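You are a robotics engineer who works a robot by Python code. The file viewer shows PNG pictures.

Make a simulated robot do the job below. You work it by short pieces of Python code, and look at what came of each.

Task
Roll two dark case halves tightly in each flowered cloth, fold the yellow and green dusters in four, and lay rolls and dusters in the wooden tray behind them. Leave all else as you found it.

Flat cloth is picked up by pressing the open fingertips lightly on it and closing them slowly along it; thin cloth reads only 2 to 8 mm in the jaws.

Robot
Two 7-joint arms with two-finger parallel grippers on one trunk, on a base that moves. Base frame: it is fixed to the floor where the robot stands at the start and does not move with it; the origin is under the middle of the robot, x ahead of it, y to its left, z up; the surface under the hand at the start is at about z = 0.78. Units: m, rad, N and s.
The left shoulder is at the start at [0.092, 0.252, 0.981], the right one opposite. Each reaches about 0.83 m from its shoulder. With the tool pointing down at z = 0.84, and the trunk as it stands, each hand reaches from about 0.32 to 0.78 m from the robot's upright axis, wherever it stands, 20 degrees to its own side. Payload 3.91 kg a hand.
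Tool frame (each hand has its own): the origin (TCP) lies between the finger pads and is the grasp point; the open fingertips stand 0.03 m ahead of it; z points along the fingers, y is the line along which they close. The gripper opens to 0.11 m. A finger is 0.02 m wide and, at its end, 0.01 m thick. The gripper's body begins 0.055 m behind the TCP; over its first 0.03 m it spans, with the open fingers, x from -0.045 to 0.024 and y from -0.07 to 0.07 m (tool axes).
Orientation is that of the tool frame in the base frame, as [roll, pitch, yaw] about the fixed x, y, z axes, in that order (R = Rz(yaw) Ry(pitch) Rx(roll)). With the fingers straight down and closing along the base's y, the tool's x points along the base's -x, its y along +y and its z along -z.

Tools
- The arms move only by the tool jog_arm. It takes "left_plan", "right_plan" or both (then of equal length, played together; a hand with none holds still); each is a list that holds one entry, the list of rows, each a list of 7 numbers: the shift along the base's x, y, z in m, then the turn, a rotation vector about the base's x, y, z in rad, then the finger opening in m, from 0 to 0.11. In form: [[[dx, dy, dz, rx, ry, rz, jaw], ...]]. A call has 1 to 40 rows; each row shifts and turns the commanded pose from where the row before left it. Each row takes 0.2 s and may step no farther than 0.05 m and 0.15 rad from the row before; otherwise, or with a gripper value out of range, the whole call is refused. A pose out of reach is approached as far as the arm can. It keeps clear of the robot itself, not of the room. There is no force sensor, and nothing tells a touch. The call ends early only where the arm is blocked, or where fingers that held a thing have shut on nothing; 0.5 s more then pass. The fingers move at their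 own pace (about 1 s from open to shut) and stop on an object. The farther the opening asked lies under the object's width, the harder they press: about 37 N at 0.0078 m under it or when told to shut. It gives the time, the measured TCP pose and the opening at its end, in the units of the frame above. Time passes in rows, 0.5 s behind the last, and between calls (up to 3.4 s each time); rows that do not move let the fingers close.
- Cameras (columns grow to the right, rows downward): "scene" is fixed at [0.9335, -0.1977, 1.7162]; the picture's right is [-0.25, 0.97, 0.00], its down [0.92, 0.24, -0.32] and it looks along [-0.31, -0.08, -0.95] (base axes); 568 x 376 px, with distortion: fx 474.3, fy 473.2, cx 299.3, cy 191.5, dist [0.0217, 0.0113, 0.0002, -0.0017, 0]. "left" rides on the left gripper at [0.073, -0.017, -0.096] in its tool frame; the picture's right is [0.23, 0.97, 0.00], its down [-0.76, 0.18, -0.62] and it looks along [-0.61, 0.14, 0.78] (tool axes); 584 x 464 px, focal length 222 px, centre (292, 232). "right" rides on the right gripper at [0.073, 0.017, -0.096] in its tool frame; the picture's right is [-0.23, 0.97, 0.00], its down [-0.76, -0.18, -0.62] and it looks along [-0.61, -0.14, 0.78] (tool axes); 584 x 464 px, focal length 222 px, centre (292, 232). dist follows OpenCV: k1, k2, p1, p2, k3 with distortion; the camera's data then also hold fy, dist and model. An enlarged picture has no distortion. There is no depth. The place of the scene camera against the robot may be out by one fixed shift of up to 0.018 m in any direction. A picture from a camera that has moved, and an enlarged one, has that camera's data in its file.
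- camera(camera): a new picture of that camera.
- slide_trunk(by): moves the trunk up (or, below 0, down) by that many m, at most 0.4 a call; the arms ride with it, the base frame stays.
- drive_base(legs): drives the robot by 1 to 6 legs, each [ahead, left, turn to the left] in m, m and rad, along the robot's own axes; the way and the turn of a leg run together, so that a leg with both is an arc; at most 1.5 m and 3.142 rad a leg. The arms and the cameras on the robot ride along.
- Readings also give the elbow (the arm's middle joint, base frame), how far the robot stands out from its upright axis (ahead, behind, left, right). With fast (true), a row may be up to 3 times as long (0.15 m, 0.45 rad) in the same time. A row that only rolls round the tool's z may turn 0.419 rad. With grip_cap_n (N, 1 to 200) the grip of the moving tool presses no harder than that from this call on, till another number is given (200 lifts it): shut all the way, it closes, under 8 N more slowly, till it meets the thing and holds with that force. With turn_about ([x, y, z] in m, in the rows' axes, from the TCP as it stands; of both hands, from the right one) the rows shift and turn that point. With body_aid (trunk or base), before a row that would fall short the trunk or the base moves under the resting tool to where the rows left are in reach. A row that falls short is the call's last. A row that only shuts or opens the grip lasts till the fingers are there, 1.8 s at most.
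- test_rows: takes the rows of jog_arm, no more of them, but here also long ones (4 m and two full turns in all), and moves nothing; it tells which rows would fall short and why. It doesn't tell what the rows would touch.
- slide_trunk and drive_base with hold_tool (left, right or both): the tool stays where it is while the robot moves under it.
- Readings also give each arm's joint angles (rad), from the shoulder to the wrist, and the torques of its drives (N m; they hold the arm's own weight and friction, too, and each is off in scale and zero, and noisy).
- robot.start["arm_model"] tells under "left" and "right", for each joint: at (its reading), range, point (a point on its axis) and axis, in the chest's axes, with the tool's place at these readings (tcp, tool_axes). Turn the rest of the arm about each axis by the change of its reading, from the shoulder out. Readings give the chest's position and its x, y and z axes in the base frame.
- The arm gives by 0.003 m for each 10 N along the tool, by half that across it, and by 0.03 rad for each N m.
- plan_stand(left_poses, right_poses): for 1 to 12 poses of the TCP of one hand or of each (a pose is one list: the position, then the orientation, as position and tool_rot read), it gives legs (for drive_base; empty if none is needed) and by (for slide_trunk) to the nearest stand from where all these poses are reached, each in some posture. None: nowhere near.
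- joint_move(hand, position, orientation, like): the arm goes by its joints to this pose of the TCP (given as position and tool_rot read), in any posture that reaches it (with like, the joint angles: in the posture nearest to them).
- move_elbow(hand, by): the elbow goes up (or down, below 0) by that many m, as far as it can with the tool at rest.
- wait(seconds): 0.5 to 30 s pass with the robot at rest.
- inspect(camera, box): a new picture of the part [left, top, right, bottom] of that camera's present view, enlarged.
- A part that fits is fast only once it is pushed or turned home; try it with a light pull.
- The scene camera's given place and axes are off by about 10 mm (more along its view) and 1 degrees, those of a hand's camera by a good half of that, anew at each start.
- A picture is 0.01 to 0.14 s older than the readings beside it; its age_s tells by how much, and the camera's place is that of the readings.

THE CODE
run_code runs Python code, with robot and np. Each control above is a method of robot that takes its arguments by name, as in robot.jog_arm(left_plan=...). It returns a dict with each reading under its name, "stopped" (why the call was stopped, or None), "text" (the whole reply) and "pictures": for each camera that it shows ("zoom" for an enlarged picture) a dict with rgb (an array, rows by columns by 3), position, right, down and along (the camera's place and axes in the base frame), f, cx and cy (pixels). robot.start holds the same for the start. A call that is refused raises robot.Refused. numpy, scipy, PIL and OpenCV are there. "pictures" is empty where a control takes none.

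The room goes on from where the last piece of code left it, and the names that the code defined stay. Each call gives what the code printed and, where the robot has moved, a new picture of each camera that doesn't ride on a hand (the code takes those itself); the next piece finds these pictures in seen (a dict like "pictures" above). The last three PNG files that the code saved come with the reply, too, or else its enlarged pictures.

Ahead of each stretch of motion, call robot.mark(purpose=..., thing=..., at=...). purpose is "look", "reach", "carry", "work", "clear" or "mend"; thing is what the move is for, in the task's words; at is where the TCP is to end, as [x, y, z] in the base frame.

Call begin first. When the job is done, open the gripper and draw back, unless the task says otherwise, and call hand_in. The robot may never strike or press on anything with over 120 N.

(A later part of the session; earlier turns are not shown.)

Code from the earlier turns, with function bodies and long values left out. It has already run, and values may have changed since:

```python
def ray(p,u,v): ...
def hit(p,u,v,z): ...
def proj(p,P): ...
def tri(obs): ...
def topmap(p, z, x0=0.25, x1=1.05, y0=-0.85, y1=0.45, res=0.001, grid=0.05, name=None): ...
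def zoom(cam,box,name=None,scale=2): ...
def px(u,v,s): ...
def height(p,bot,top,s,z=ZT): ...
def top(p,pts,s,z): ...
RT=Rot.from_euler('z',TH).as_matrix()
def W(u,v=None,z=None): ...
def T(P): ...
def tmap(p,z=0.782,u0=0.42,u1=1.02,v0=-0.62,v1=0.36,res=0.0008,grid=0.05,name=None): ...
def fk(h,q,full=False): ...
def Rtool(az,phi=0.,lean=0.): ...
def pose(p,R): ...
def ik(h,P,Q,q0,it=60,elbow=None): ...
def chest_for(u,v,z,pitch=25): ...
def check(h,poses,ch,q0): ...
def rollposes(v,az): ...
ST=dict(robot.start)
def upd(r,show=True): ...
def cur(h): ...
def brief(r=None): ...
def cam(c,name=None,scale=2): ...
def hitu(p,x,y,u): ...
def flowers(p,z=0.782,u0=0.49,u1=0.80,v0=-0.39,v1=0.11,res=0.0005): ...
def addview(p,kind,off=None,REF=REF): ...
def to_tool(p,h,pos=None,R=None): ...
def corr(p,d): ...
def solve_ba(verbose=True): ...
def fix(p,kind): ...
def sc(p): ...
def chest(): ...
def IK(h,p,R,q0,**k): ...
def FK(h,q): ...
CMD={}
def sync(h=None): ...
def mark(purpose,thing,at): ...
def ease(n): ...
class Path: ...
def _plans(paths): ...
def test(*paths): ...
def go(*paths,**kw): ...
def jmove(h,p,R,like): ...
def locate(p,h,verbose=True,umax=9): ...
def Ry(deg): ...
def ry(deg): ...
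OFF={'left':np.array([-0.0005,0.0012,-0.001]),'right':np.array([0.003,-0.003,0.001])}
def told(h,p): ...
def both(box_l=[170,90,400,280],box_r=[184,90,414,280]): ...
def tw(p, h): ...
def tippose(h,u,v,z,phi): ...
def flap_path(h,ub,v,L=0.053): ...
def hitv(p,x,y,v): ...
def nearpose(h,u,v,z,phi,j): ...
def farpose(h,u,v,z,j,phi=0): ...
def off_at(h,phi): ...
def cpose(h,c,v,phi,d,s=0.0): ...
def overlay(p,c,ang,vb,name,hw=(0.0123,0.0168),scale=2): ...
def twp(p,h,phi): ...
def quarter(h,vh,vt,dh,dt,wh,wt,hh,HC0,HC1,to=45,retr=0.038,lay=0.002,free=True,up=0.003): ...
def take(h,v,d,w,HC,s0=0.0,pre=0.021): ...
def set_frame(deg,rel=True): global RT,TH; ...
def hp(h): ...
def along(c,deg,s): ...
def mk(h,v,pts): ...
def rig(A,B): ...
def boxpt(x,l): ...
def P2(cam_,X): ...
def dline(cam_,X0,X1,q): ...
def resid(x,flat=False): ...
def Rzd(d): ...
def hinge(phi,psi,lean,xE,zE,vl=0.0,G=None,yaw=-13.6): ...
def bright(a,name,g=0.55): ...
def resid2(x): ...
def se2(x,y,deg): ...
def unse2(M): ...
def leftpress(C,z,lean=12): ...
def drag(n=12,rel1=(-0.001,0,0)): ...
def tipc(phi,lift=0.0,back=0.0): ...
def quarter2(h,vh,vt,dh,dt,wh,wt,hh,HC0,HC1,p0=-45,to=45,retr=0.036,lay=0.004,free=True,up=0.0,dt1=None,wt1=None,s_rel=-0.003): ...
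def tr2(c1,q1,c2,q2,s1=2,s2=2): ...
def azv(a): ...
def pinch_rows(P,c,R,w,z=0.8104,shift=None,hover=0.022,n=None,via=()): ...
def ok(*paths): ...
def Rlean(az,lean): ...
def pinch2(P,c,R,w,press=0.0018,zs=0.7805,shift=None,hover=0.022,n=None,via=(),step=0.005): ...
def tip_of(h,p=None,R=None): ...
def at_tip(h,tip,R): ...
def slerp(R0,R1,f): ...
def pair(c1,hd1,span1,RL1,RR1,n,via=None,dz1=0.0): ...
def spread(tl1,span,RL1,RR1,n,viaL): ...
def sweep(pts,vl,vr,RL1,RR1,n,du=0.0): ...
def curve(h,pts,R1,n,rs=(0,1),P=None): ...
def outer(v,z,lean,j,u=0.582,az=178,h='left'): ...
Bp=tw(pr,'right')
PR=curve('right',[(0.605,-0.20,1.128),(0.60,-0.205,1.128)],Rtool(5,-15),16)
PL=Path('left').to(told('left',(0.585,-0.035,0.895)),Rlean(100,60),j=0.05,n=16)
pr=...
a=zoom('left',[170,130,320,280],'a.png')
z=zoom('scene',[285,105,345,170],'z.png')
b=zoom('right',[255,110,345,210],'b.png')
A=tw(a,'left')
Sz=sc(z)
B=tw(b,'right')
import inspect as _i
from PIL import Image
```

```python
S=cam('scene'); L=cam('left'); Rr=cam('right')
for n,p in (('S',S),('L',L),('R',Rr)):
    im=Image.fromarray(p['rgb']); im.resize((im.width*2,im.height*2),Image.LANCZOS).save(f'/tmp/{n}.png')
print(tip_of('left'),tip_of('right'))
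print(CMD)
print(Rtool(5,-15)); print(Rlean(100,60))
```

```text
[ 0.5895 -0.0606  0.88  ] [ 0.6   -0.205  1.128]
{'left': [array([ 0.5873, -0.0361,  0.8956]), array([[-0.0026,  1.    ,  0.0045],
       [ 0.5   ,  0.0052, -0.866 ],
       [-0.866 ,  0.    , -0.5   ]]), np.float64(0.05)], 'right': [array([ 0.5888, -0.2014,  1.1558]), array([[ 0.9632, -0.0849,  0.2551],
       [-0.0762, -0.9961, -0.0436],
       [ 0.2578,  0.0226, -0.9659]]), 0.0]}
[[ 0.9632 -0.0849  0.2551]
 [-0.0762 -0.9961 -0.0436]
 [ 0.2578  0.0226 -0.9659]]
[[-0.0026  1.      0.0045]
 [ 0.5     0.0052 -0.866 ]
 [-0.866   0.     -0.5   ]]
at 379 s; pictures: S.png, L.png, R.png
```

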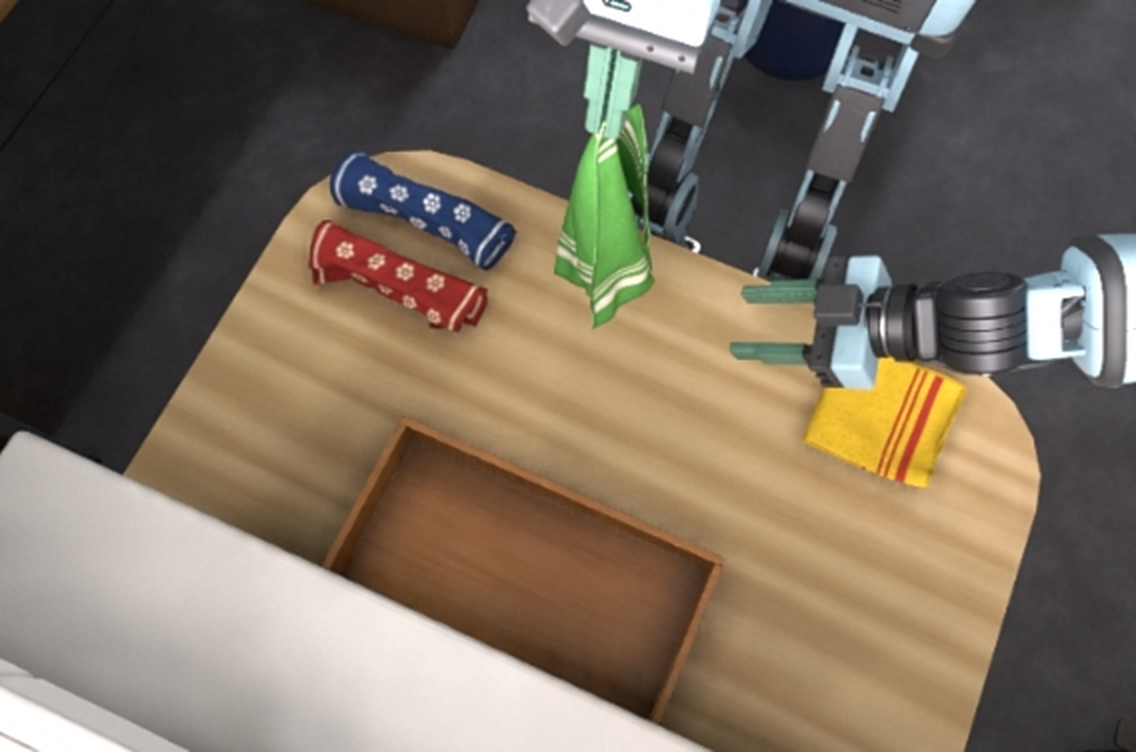

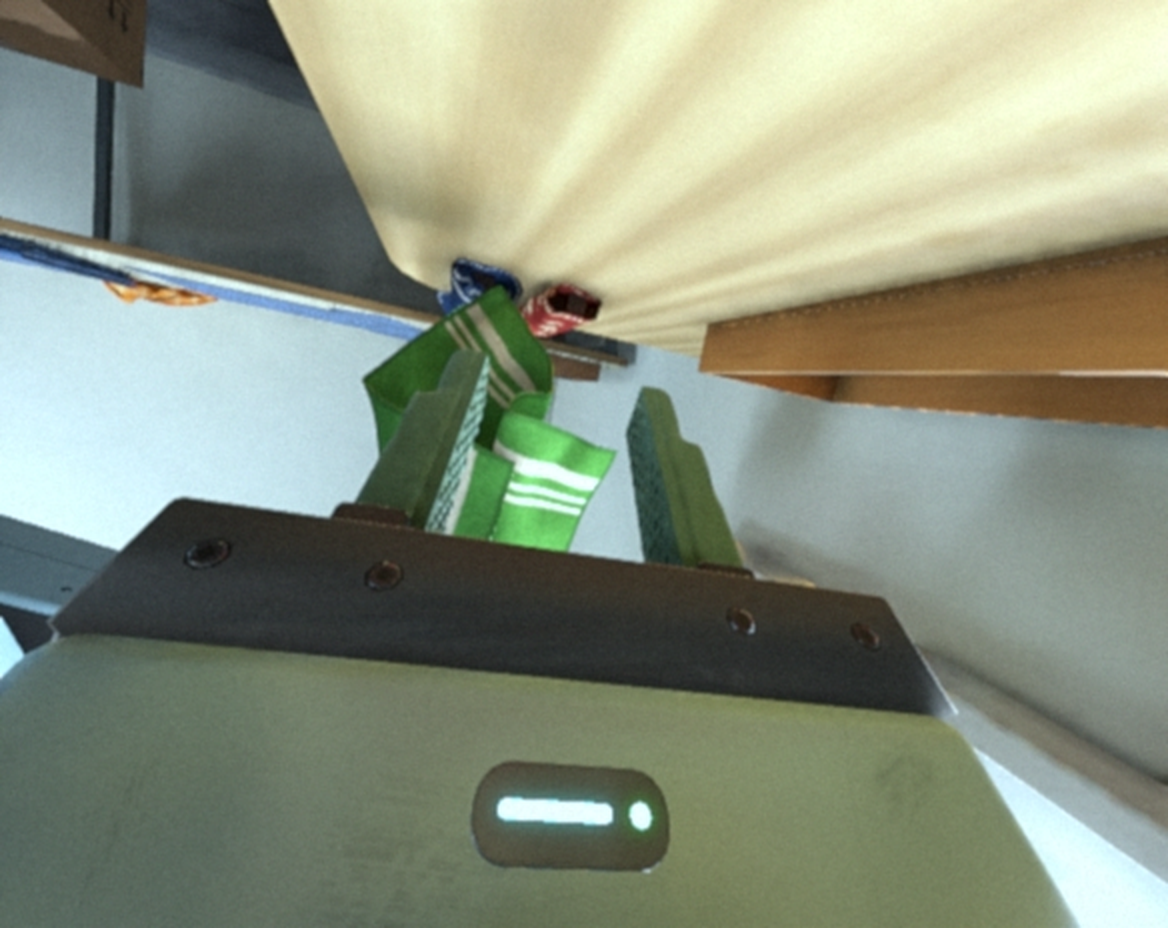

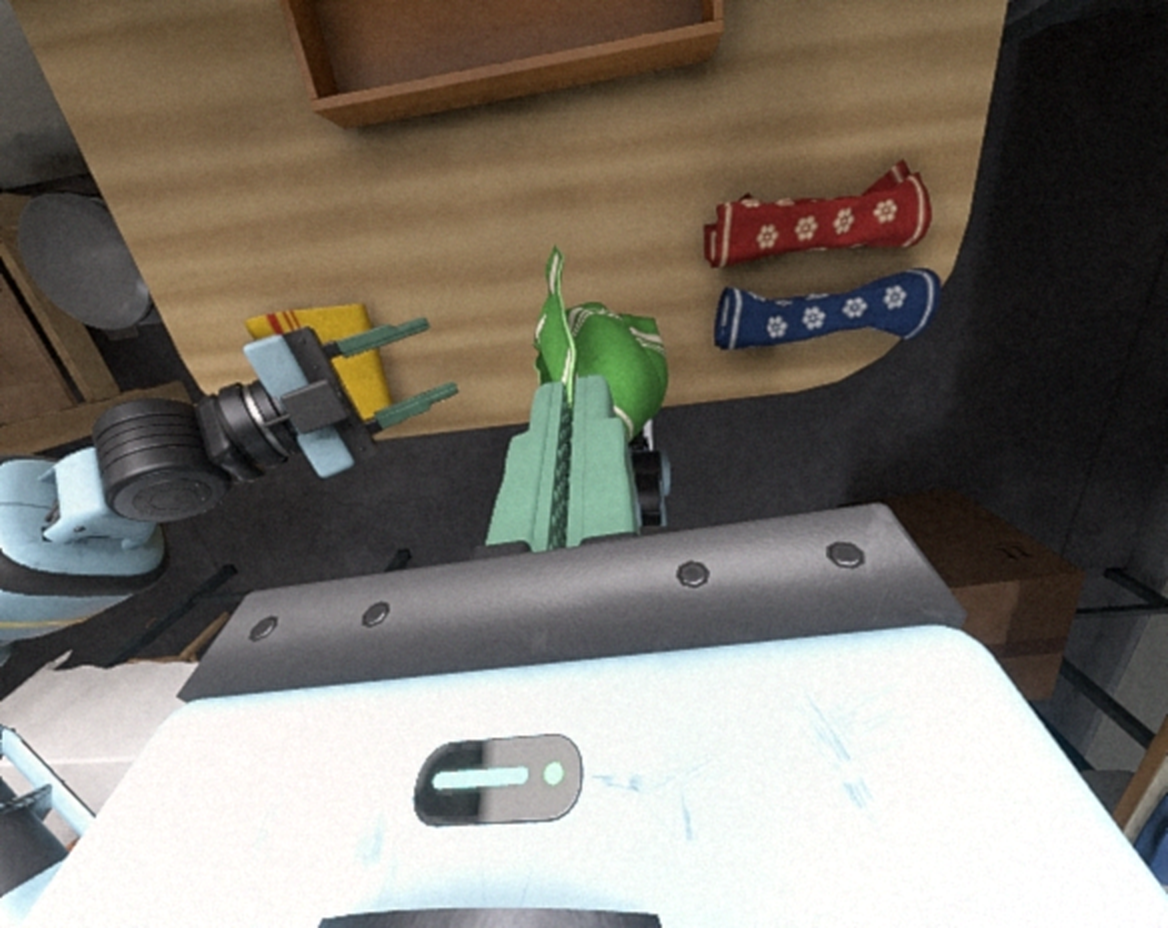

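```python
for az in (70,80,90):
    P=Path('right')
    for tip,R,n in (((0.60,-0.205,1.128),Rtool(68,-15),8),((0.52,-0.245,1.05),Rtool(az,0),4),((0.452,-0.245,0.982),Rtool(az,8),4),((0.682,-0.245,0.888),Rtool(az,0),7),((0.60,-0.245,0.86),Rtool(az,-20),4),((0.541,-0.245,0.797),Rtool(az,-35),4)):
        P.to(at_tip('right',tip,R),R,n=n+1)
    print(az,len(P.pts),ok(P))
    q=np.array(ST['right_joint angles'])
    for k,pt in enumerate(P.pts):
        r=IK('right',pt[0],pt[1],q)
        q=r[0]
        if k%4==0: print(k,np.round(q,2),r[1:])
```

```text
Traceback (most recent call last):
  File "code166", line 4, in <module>
    P.to(at_tip('right',tip,R),R,n=n+1)
    ~~~~^^^^^^^^^^^^^^^^^^^^^^^^^^^^^^^
  File "code14", line 19, in to
    p=s.p if p is None else np.array(p,float); R=s.R if R is None else R; j=s.j if j is None else j
                            ~~~~~~~~^^^^^^^^^
ValueError: setting an array element with a sequence. The requested array has an inhomogeneous shape after 2 dimensions. The detected shape was (2, 3) + inhomogeneous part.
at 379 s; pictures: none, as the robot has not moved
```

```python
print(at_tip('right',(0.6,-0.205,1.128),Rtool(5,-15)))
for az in (70,80,90):
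    P=Path('right')
    for tip,R,n in (((0.60,-0.205,1.128),Rtool(68,-15),8),((0.52,-0.245,1.05),Rtool(az,0),4),((0.452,-0.245,0.982),Rtool(az,8),4),((0.682,-0.245,0.888),Rtool(az,0),7),((0.60,-0.245,0.86),Rtool(az,-20),4),((0.541,-0.245,0.797),Rtool(az,-35),4)):
        P.to(*at_tip('right',tip,R),n=n+1,lin=True)
    print(az,len(P.pts),ok(P))
    q=np.array(ST['right_joint angles'])
    for k,pt in enumerate(P.pts):
        r=IK('right',pt[0],pt[1],q)
        q=r[0]
        if k%4==0: print(k,np.round(q,2),r[1:])
```

```text
(array([ 0.5888, -0.2014,  1.1558]), array([[ 0.9632, -0.0849,  0.2551],
       [-0.0762, -0.9961, -0.0436],
       [ 0.2578,  0.0226, -0.9659]]))
right hand would fall short: row 26, 27 (row 26: joint 7 at its end (1 is at the shoulder); short by 0.03 m and 0.017 rad; another posture of the arm reaches the last pose; with body_aid the robot looks for a place from which the rows are in reach)
70 37 False
0 [ 2.38  0.44 -1.52  2.    1.76 -1.62 -1.79] (0.0, 0.39, array([ 0.5138, -0.5075,  1.3107]))
4 [ 2.37  0.44 -1.5   2.    1.75 -1.63 -2.28] (0.0, 0.37, array([ 0.5155, -0.5073,  1.307 ]))
8 [ 2.34  0.44 -1.47  2.    1.73 -1.66 -2.76] (0.0, 0.24, array([ 0.519 , -0.5067,  1.2995]))
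12 [ 2.19  0.55 -1.46  2.19  1.82 -1.65 -2.7 ] (0.0, 0.3, array([ 0.519 , -0.5406,  1.2531]))
16 [ 2.07  0.57 -1.51  2.33  1.81 -1.58 -2.6 ] (0.0, 0.18, array([ 0.5218, -0.5485,  1.2156]))
20 [ 1.99  0.58 -1.62  2.23  1.68 -1.53 -2.72] (0.0, 0.28, array([ 0.5232, -0.5497,  1.1874]))
24 [ 1.94  0.52 -1.69  1.87  1.55 -1.46 -3.  ] (0.0052, 0.0, array([ 0.5321, -0.5318,  1.1696]))
28 [ 1.98  0.5  -1.86  1.89  1.35 -1.28 -2.93] (0.0, 0.08, array([ 0.5344, -0.5271,  1.1772]))
32 [ 1.95  0.49 -2.03  2.23  0.86 -1.33 -2.45] (0.0, 0.28, array([ 0.5345, -0.5258,  1.1629]))
36 [ 1.66  0.44 -2.11  2.32  0.36 -1.61 -2.26] (0.0, 0.2, array([ 0.5219, -0.5124,  1.0738]))
right hand would fall short: row 23, 24, 25, 26, 27, 32, 33, 34, 35, 36, 37 (row 23: joint 7 at its end (1 is at the shoulder); short by 0.01 m and 0.017 rad; another posture of the arm reaches the last pose; with body_aid the robot looks for a place from which the rows are in reach)
80 37 False
0 [ 2.38  0.44 -1.52  2.    1.76 -1.62 -1.79] (0.0, 0.39, array([ 0.5138, -0.5075,  1.3107]))
4 [ 2.37  0.44 -1.5   2.    1.75 -1.63 -2.28] (0.0, 0.37, array([ 0.5155, -0.5073,  1.307 ]))
8 [ 2.34  0.44 -1.47  2.    1.73 -1.66 -2.76] (0.0, 0.24, array([ 0.519 , -0.5067,  1.2995]))
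12 [ 2.17  0.55 -1.44  2.19  1.81 -1.66 -2.84] (0.0, 0.16, array([ 0.5203, -0.5406,  1.2474]))
16 [ 2.05  0.57 -1.48  2.33  1.8  -1.6  -2.77] (0.0, 0.18, array([ 0.5228, -0.5481,  1.2086]))
20 [ 1.97  0.58 -1.6   2.23  1.67 -1.54 -2.89] (0.0, 0.11, array([ 0.5232, -0.5498,  1.1837]))
24 [ 1.95  0.52 -1.71  1.87  1.55 -1.44 -3.  ] (0.0575, 0.0, array([ 0.5324, -0.5314,  1.1728]))
28 [ 2.06  0.47 -1.96  1.89  1.4  -1.2  -3.  ] (0.0248, 0.0, array([ 0.5367, -0.5202,  1.1995]))
32 [ 2.01  0.46 -2.1   2.23  0.88 -1.28 -2.57] (0.0, 0.28, array([ 0.5388, -0.5168,  1.1819]))
36 [ 1.74  0.4  -2.19  2.32  0.39 -1.57 -2.35] (0.0, 0.2, array([ 0.5333, -0.4993,  1.0937]))
right hand would fall short: row 21, 22, 23, 24, 25, 26, 27, 30, 31, 32, 33, 34, 35, 36, 37 (row 21: joint 7 at its end (1 is at the shoulder); short by 0.01 m and 0.017 rad; another posture of the arm reaches the last pose; with body_aid the robot looks for a place from which the rows are in reach)
90 37 False
0 [ 2.38  0.44 -1.52  2.    1.76 -1.62 -1.79] (0.0, 0.39, array([ 0.5138, -0.5075,  1.3107]))
4 [ 2.37  0.44 -1.5   2.    1.75 -1.63 -2.28] (0.0, 0.37, array([ 0.5155, -0.5073,  1.307 ]))
8 [ 2.34  0.44 -1.47  2.    1.73 -1.66 -2.76] (0.0, 0.24, array([ 0.519 , -0.5067,  1.2995]))
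12 [ 2.15  0.55 -1.41  2.19  1.8  -1.68 -2.97] (0.0, 0.03, array([ 0.5218, -0.5405,  1.2409]))
16 [ 2.02  0.57 -1.45  2.33  1.79 -1.63 -2.94] (0.0, 0.06, array([ 0.5238, -0.5474,  1.2005]))
20 [ 1.94  0.58 -1.56  2.23  1.66 -1.57 -3.  ] (0.0182, 0.0, array([ 0.5232, -0.5499,  1.1745]))
24 [ 1.96  0.52 -1.72  1.87  1.56 -1.44 -3.  ] (0.1098, 0.0, array([ 0.5325, -0.5312,  1.1746]))
28 [ 2.15  0.44 -2.07  1.89  1.46 -1.1  -3.  ] (0.0726, 0.0, array([ 0.5383, -0.5096,  1.2249]))
32 [ 2.09  0.41 -2.18  2.23  0.9  -1.21 -2.69] (0.0, 0.28, array([ 0.5426, -0.5043,  1.2041]))
36 [ 1.81  0.34 -2.26  2.32  0.43 -1.54 -2.44] (0.0, 0.2, array([ 0.5436, -0.4833,  1.1146]))
at 379 s; pictures: scene
```

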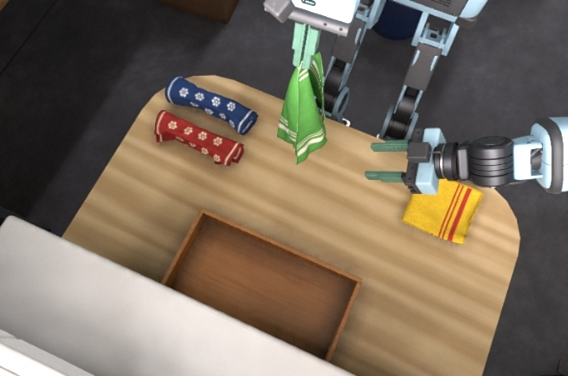

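```python
R1=Rzd(65)@Rtool(5,-15)
print(R1[:,2], Rzd(65))
P=Path('right'); tip=tip_of('right'); R0=P.R.copy()
for k in range(1,12):
    s=ease(k/11) if False else (0.5-0.5*np.cos(np.pi*k/11))*0.5+0.5*k/11
    P.add(*at_tip('right',tip,Rzd(65*s)@R0))
P.hold(3)
q=np.array(ST['right_joint angles'])
for pt in P.pts: q=IK('right',pt[0],pt[1],q)[0]
print(np.round(q,2))
if ok(P):
    mark('work','green duster',P.p); go(P)
    A=zoom('left',[170,120,380,287],'A.png'); Sz=zoom('scene',[240,80,380,173],'Sz.png'); B=zoom('right',[200,100,380,243],'B.png')
```

```text
[ 0.1473  0.2128 -0.9659] [[ 0.4226 -0.9063  0.    ]
 [ 0.9063  0.4226  0.    ]
 [ 0.      0.      1.    ]]
[ 2.13  0.55 -1.26  1.98  1.78 -1.62 -2.88]
t 382.2 stopped None
  left [ 0.5877 -0.0367  0.895 ] z [ 0.15 -0.85 -0.5 ] x [-0.08  0.49 -0.87] jaw 0.0487 q [ 1.41  1.01 -1.54  2.07  1.78 -0.38 -0.79]
  right [ 0.5922 -0.2076  1.1554] z [ 0.11  0.24 -0.97] x [0.33 0.91 0.26] jaw 0.0027 q [ 2.13  0.55 -1.26  1.98  1.78 -1.62 -2.88]
at 382 s; pictures: scene, A.png, Sz.png, B.png
```

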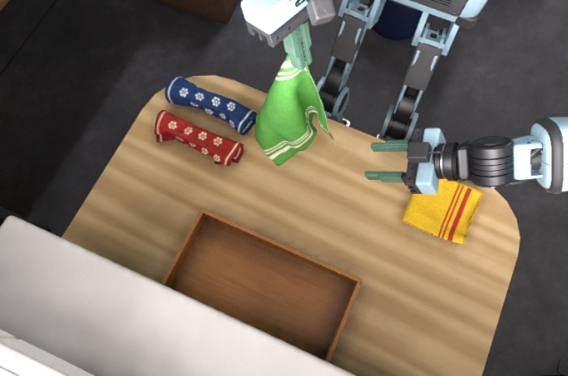

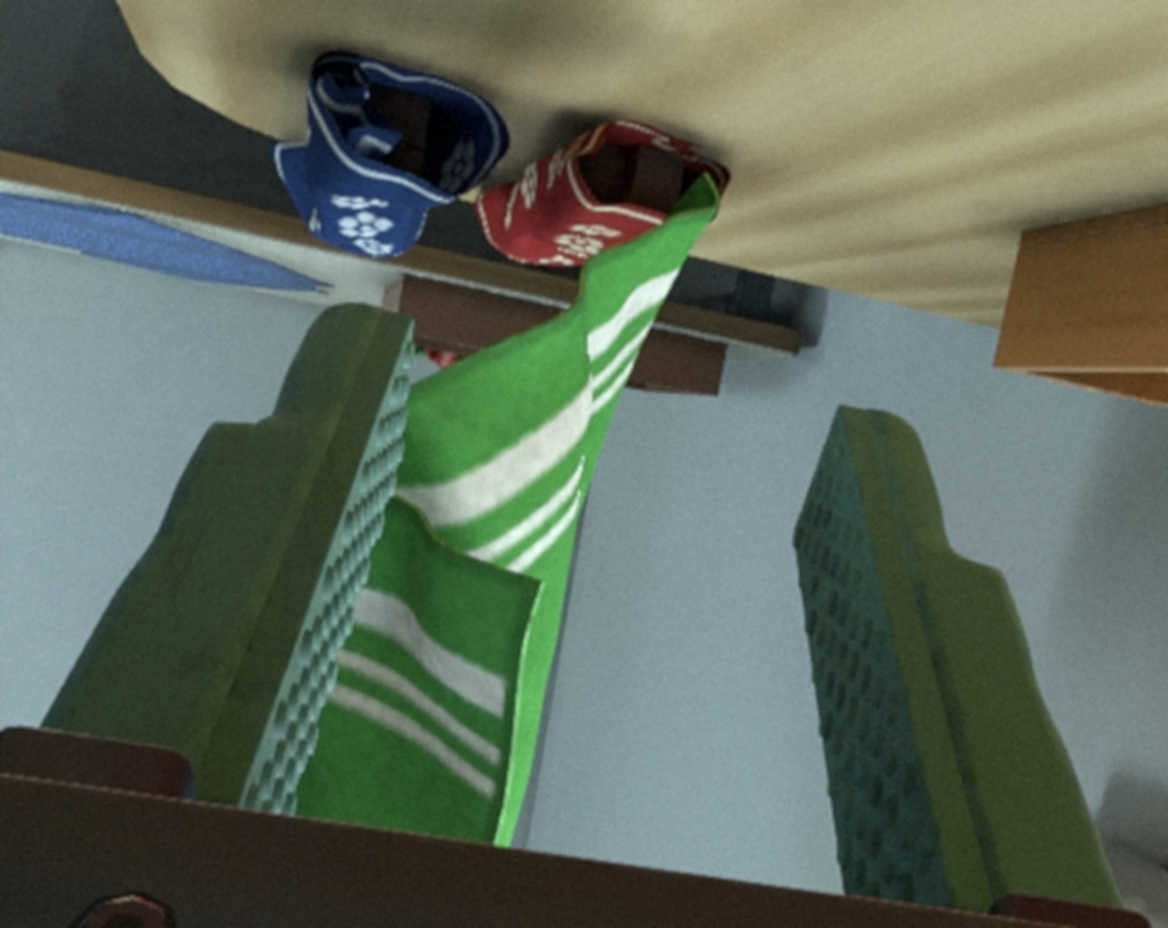

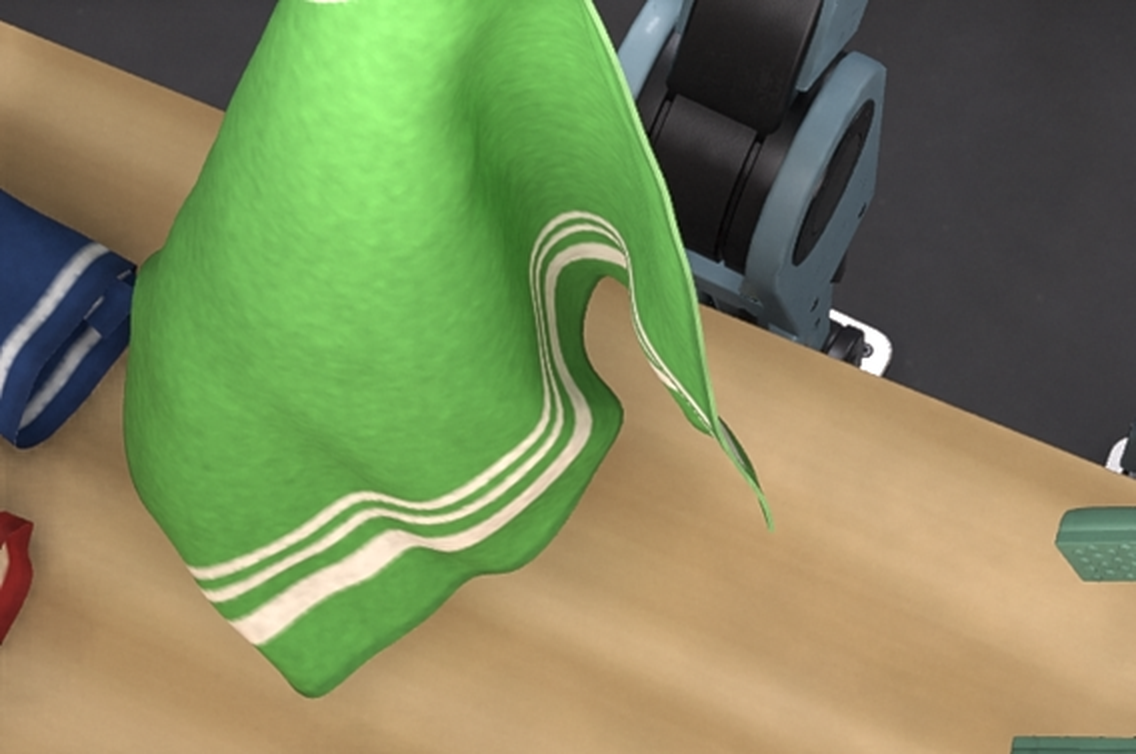

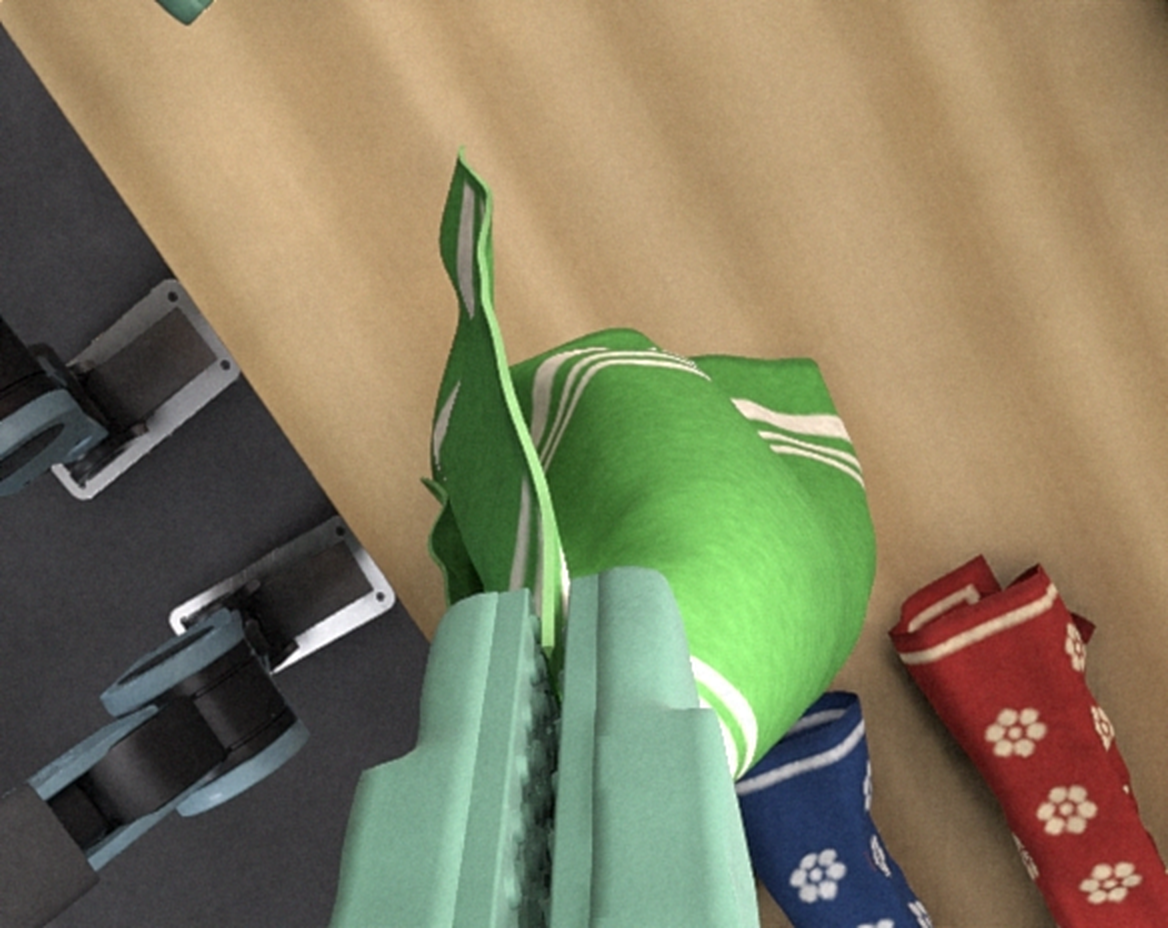

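```python
print('NL',tr2(A,(543,582),B,(461,148)),tr2(A,(543,582),Sz,(771,529)),tr2(B,(461,148),Sz,(771,529)))
def curve_tri(c1,poly1,c2,poly2,n=8):
    from scipy.interpolate import interp1d
    def dens(poly,m=200):
        poly=np.array(poly,float); d=np.r_[0,np.cumsum(np.linalg.norm(np.diff(poly,axis=0),axis=1))]
        return interp1d(d,poly,axis=0)(np.linspace(0,d[-1],m))
    out=[]
    for q in poly1:
        best=min(((tr2(c1,q,c2,tuple(r))) for r in dens(poly2)),key=lambda t:t[1][0])
        out.append(best)
    return out
print('side edge'); 
for r in curve_tri(A,[(530,620),(518,680),(510,760),(497,845)],B,[(461,148),(465,168),(487,195),(484,260),(487,310),(512,400),(540,480),(553,560)]): print(r)
print('bottom edge')
for r in curve_tri(A,[(490,565),(440,543),(400,497)],B,[(461,148),(450,185),(441,240),(450,285),(460,315)]): print(r)
```

```text
NL (array([ 0.593 , -0.1309,  0.9062]), [0.0006, 0.0006]) (array([ 0.5928, -0.1265,  0.9056]), [0.0002, 0.0002]) (array([ 0.591 , -0.1287,  0.8987]), [0.0017, 0.0017])
side edge
(array([ 0.5928, -0.1322,  0.9134]), [0.0, 0.0])
(array([ 0.5931, -0.1349,  0.9248]), [0.0, 0.0])
(array([ 0.5945, -0.1361,  0.9399]), [0.0, 0.0])
(array([ 0.5955, -0.1389,  0.9571]), [0.0, 0.0])
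bottom edge
(array([ 0.5849, -0.1367,  0.9054]), [0.0, 0.0])
(array([ 0.5768, -0.145 ,  0.9039]), [0.0, 0.0])
(array([ 0.5703, -0.1594,  0.898 ]), [0.0005, 0.0005])
at 382 s; pictures: none, as the robot has not moved
```

```python
RL=Rlean(80,65)
P=Path('left')
curve('left',[(0.593,-0.105,0.903),(0.5885,-0.130,0.909),(0.5845,-0.150,0.909)],RL,7,(0,0.7),P)
P.hold(1)
print([np.round(tip_of('left',p[0],p[1]),3) for p in P.pts])
if ok(P):
    mark('reach','green duster',P.p); go(P)
    A=zoom('left',[170,120,380,287],'A.png'); Sz=zoom('scene',[260,80,400,173],'Sz.png'); B=zoom('right',[200,90,380,233],'B.png')
```

```text
[array([ 0.591, -0.068,  0.885]), array([ 0.593, -0.081,  0.892]), array([ 0.593, -0.095,  0.899]), array([ 0.592, -0.112,  0.905]), array([ 0.589, -0.127,  0.909]), array([ 0.586, -0.141,  0.909]), array([ 0.585, -0.15 ,  0.909]), array([ 0.585, -0.15 ,  0.909])]
t 384.0 stopped None
  left [ 0.5919 -0.1252  0.9217] z [-0.15 -0.89 -0.43] x [ 0.08  0.42 -0.9 ] jaw 0.0487 q [ 1.4   0.71 -1.4   1.84  2.09 -0.7  -1.15]
  right [ 0.5925 -0.2077  1.1552] z [ 0.11  0.24 -0.97] x [0.33 0.91 0.26] jaw 0.0027 q [ 2.12  0.55 -1.26  1.98  1.78 -1.62 -2.88]
at 385 s; pictures: scene, A.png, Sz.png, B.png
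```

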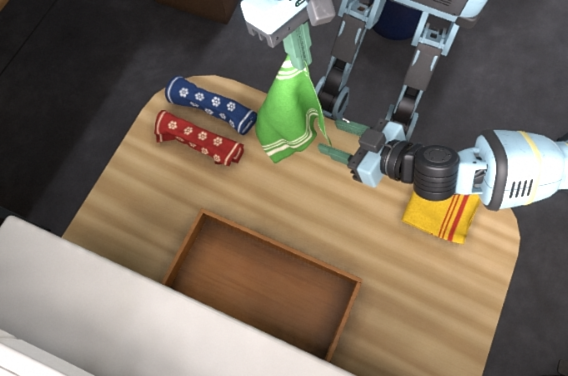

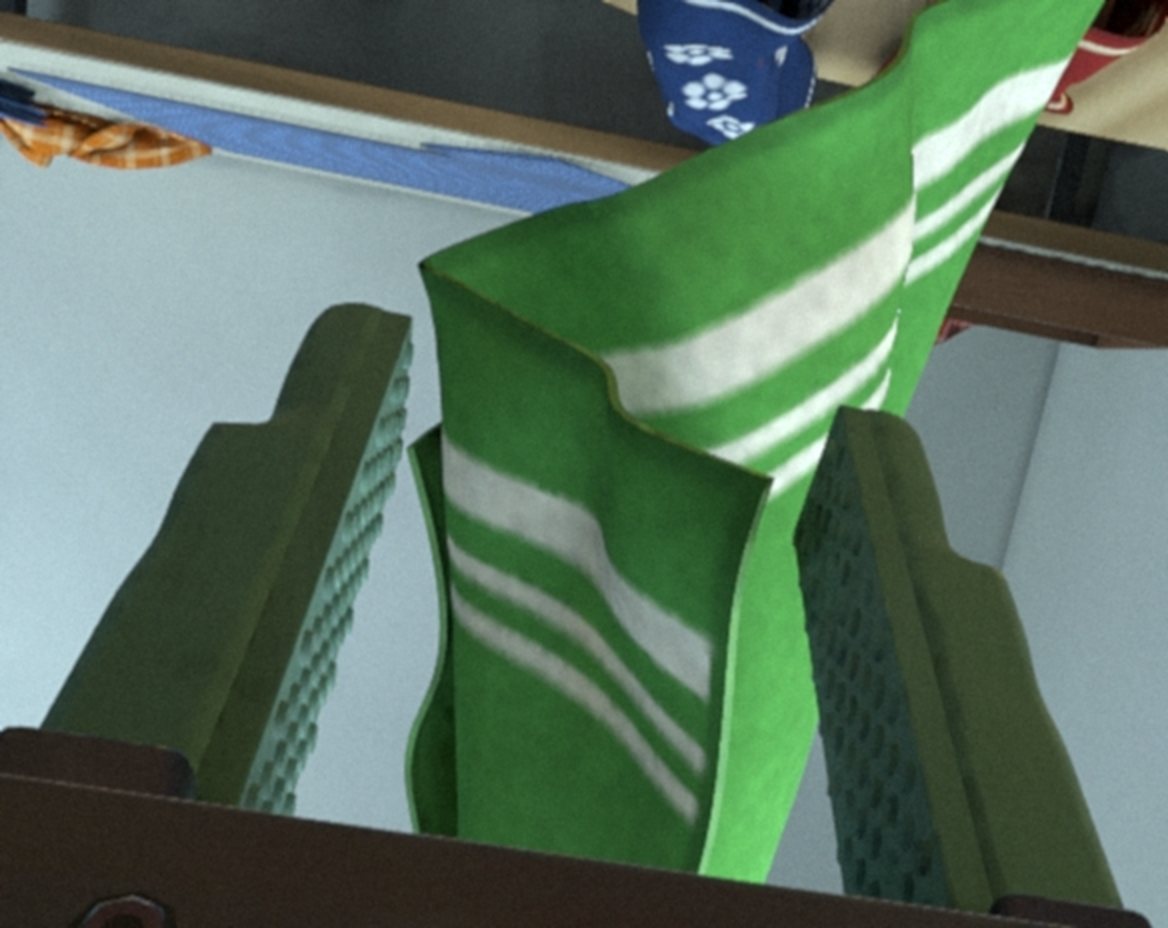

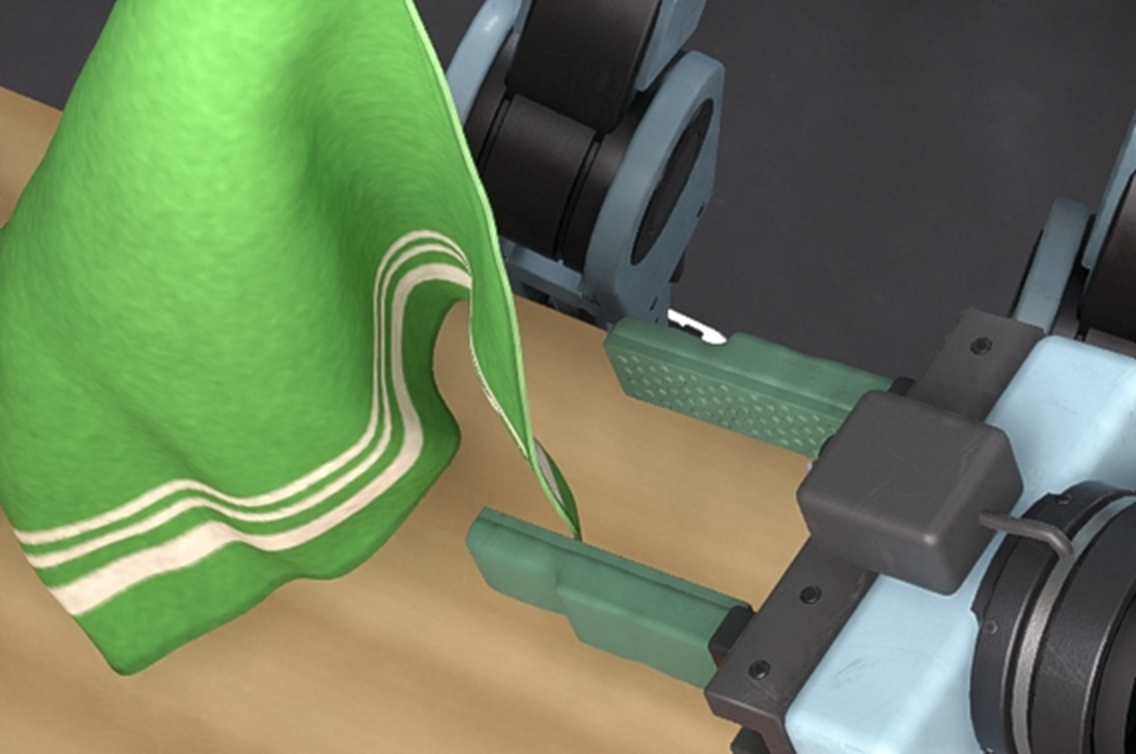

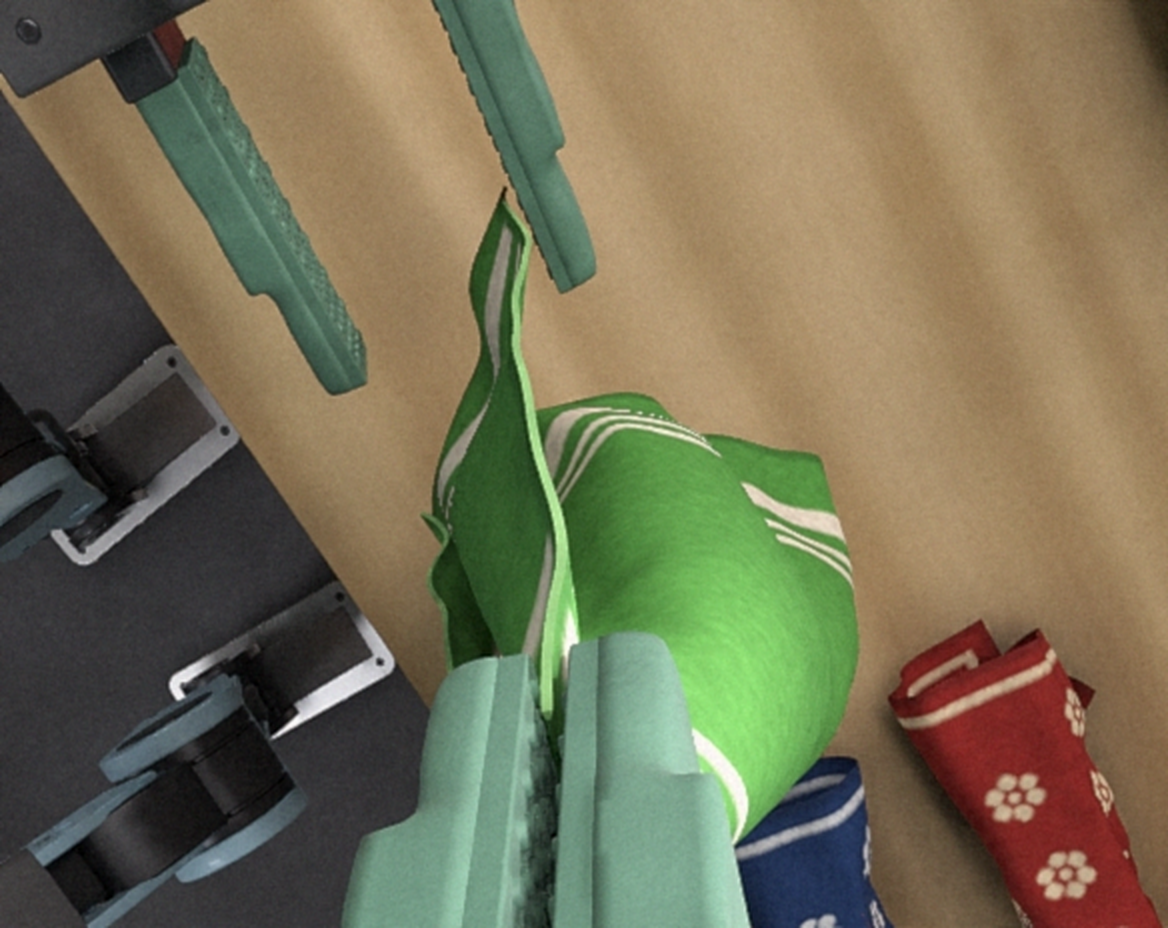

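```python
c=tr2(A,(771,479),B,(504,187)); print(c)
Rt=RT.T@CMD['left'][1] if False else None
def in_tool(h,p):
    R=T(CMD[h][1].T).T if False else np.stack([T(CMD[h][1][:,i]) for i in range(3)],1)
    return np.round(R.T@(np.array(p)-(CMD[h][0]+OFF[h])),4)
print(in_tool('left',c[0]), tip_of('left'), in_tool('left',tip_of('left')))
for r in curve_tri(A,[(740,580),(725,690),(702,875)],B,[(504,187),(508,205),(529,235),(521,290),(520,340),(535,420),(556,500),(570,580)]): print(r,in_tool('left',r[0]))
for r in curve_tri(A,[(700,450),(630,415),(605,360)],B,[(504,187),(490,225),(472,280),(478,330),(478,350)]): print(r,in_tool('left',r[0]))
```

```text
(array([ 0.6011, -0.1323,  0.908 ]), [0.003, 0.003])
[0.0095 0.0133 0.012 ] [ 0.5845 -0.15    0.909 ] [0.   0.   0.03]
(array([ 0.5975, -0.1516,  0.9224]), [0.0, 0.0]) [-0.0119  0.0131  0.0237]
(array([ 0.5986, -0.152 ,  0.9362]), [0.0, 0.0]) [-0.0244  0.0142  0.0181]
(array([ 0.6008, -0.1528,  0.9609]), [0.0, 0.0]) [-0.047   0.0165  0.008 ]
(array([ 0.5901, -0.1418,  0.9075]), [0.0, 0.0]) [0.0052 0.0041 0.0224]
(array([ 0.5804, -0.1559,  0.9062]), [0.0, 0.0]) [-0.0002 -0.003   0.0371]
(array([ 0.5775, -0.1565,  0.9003]), [0.0014, 0.0014]) [ 0.0047 -0.0058  0.0406]
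at 385 s; pictures: none, as the robot has not moved
```

```python
P=Path('left')
Rt=np.stack([T(P.R[:,i]) for i in range(3)],1)
d=Rt@np.array([0.0,0.008,0.007]); p0=P.p.copy()
P.add(p0+0.6*d,j=0.042); P.add(p0+d,j=0.032); P.add(p0+d,j=0.022); P.add(p0+d,j=0.013); P.jaw(0.0); P.hold(1)
if ok(P):
    mark('reach','green duster',P.p); go(P,grip_cap_n=14)
    A=zoom('left',[170,120,380,287],'A.png'); Sz=zoom('scene',[260,80,400,173],'Sz.png'); B=zoom('right',[200,90,380,233],'B.png')
    print(tip_of('left'),tip_of('right'),np.linalg.norm(tip_of('left')-tip_of('right')))
```

```text
t 388.6 stopped None
  left [ 0.5982 -0.1331  0.9192] z [-0.16 -0.89 -0.42] x [ 0.08  0.42 -0.91] jaw 0.002 q [ 1.4   0.68 -1.4   1.81  2.09 -0.7  -1.15]
  right [ 0.5925 -0.2076  1.1552] z [ 0.11  0.24 -0.97] x [0.33 0.91 0.26] jaw 0.0027 q [ 2.12  0.55 -1.26  1.98  1.78 -1.62 -2.88]
[ 0.5913 -0.1576  0.906 ] [ 0.6   -0.205  1.128] 0.22712298665740746
at 389 s; pictures: scene, A.png, Sz.png, B.png
```

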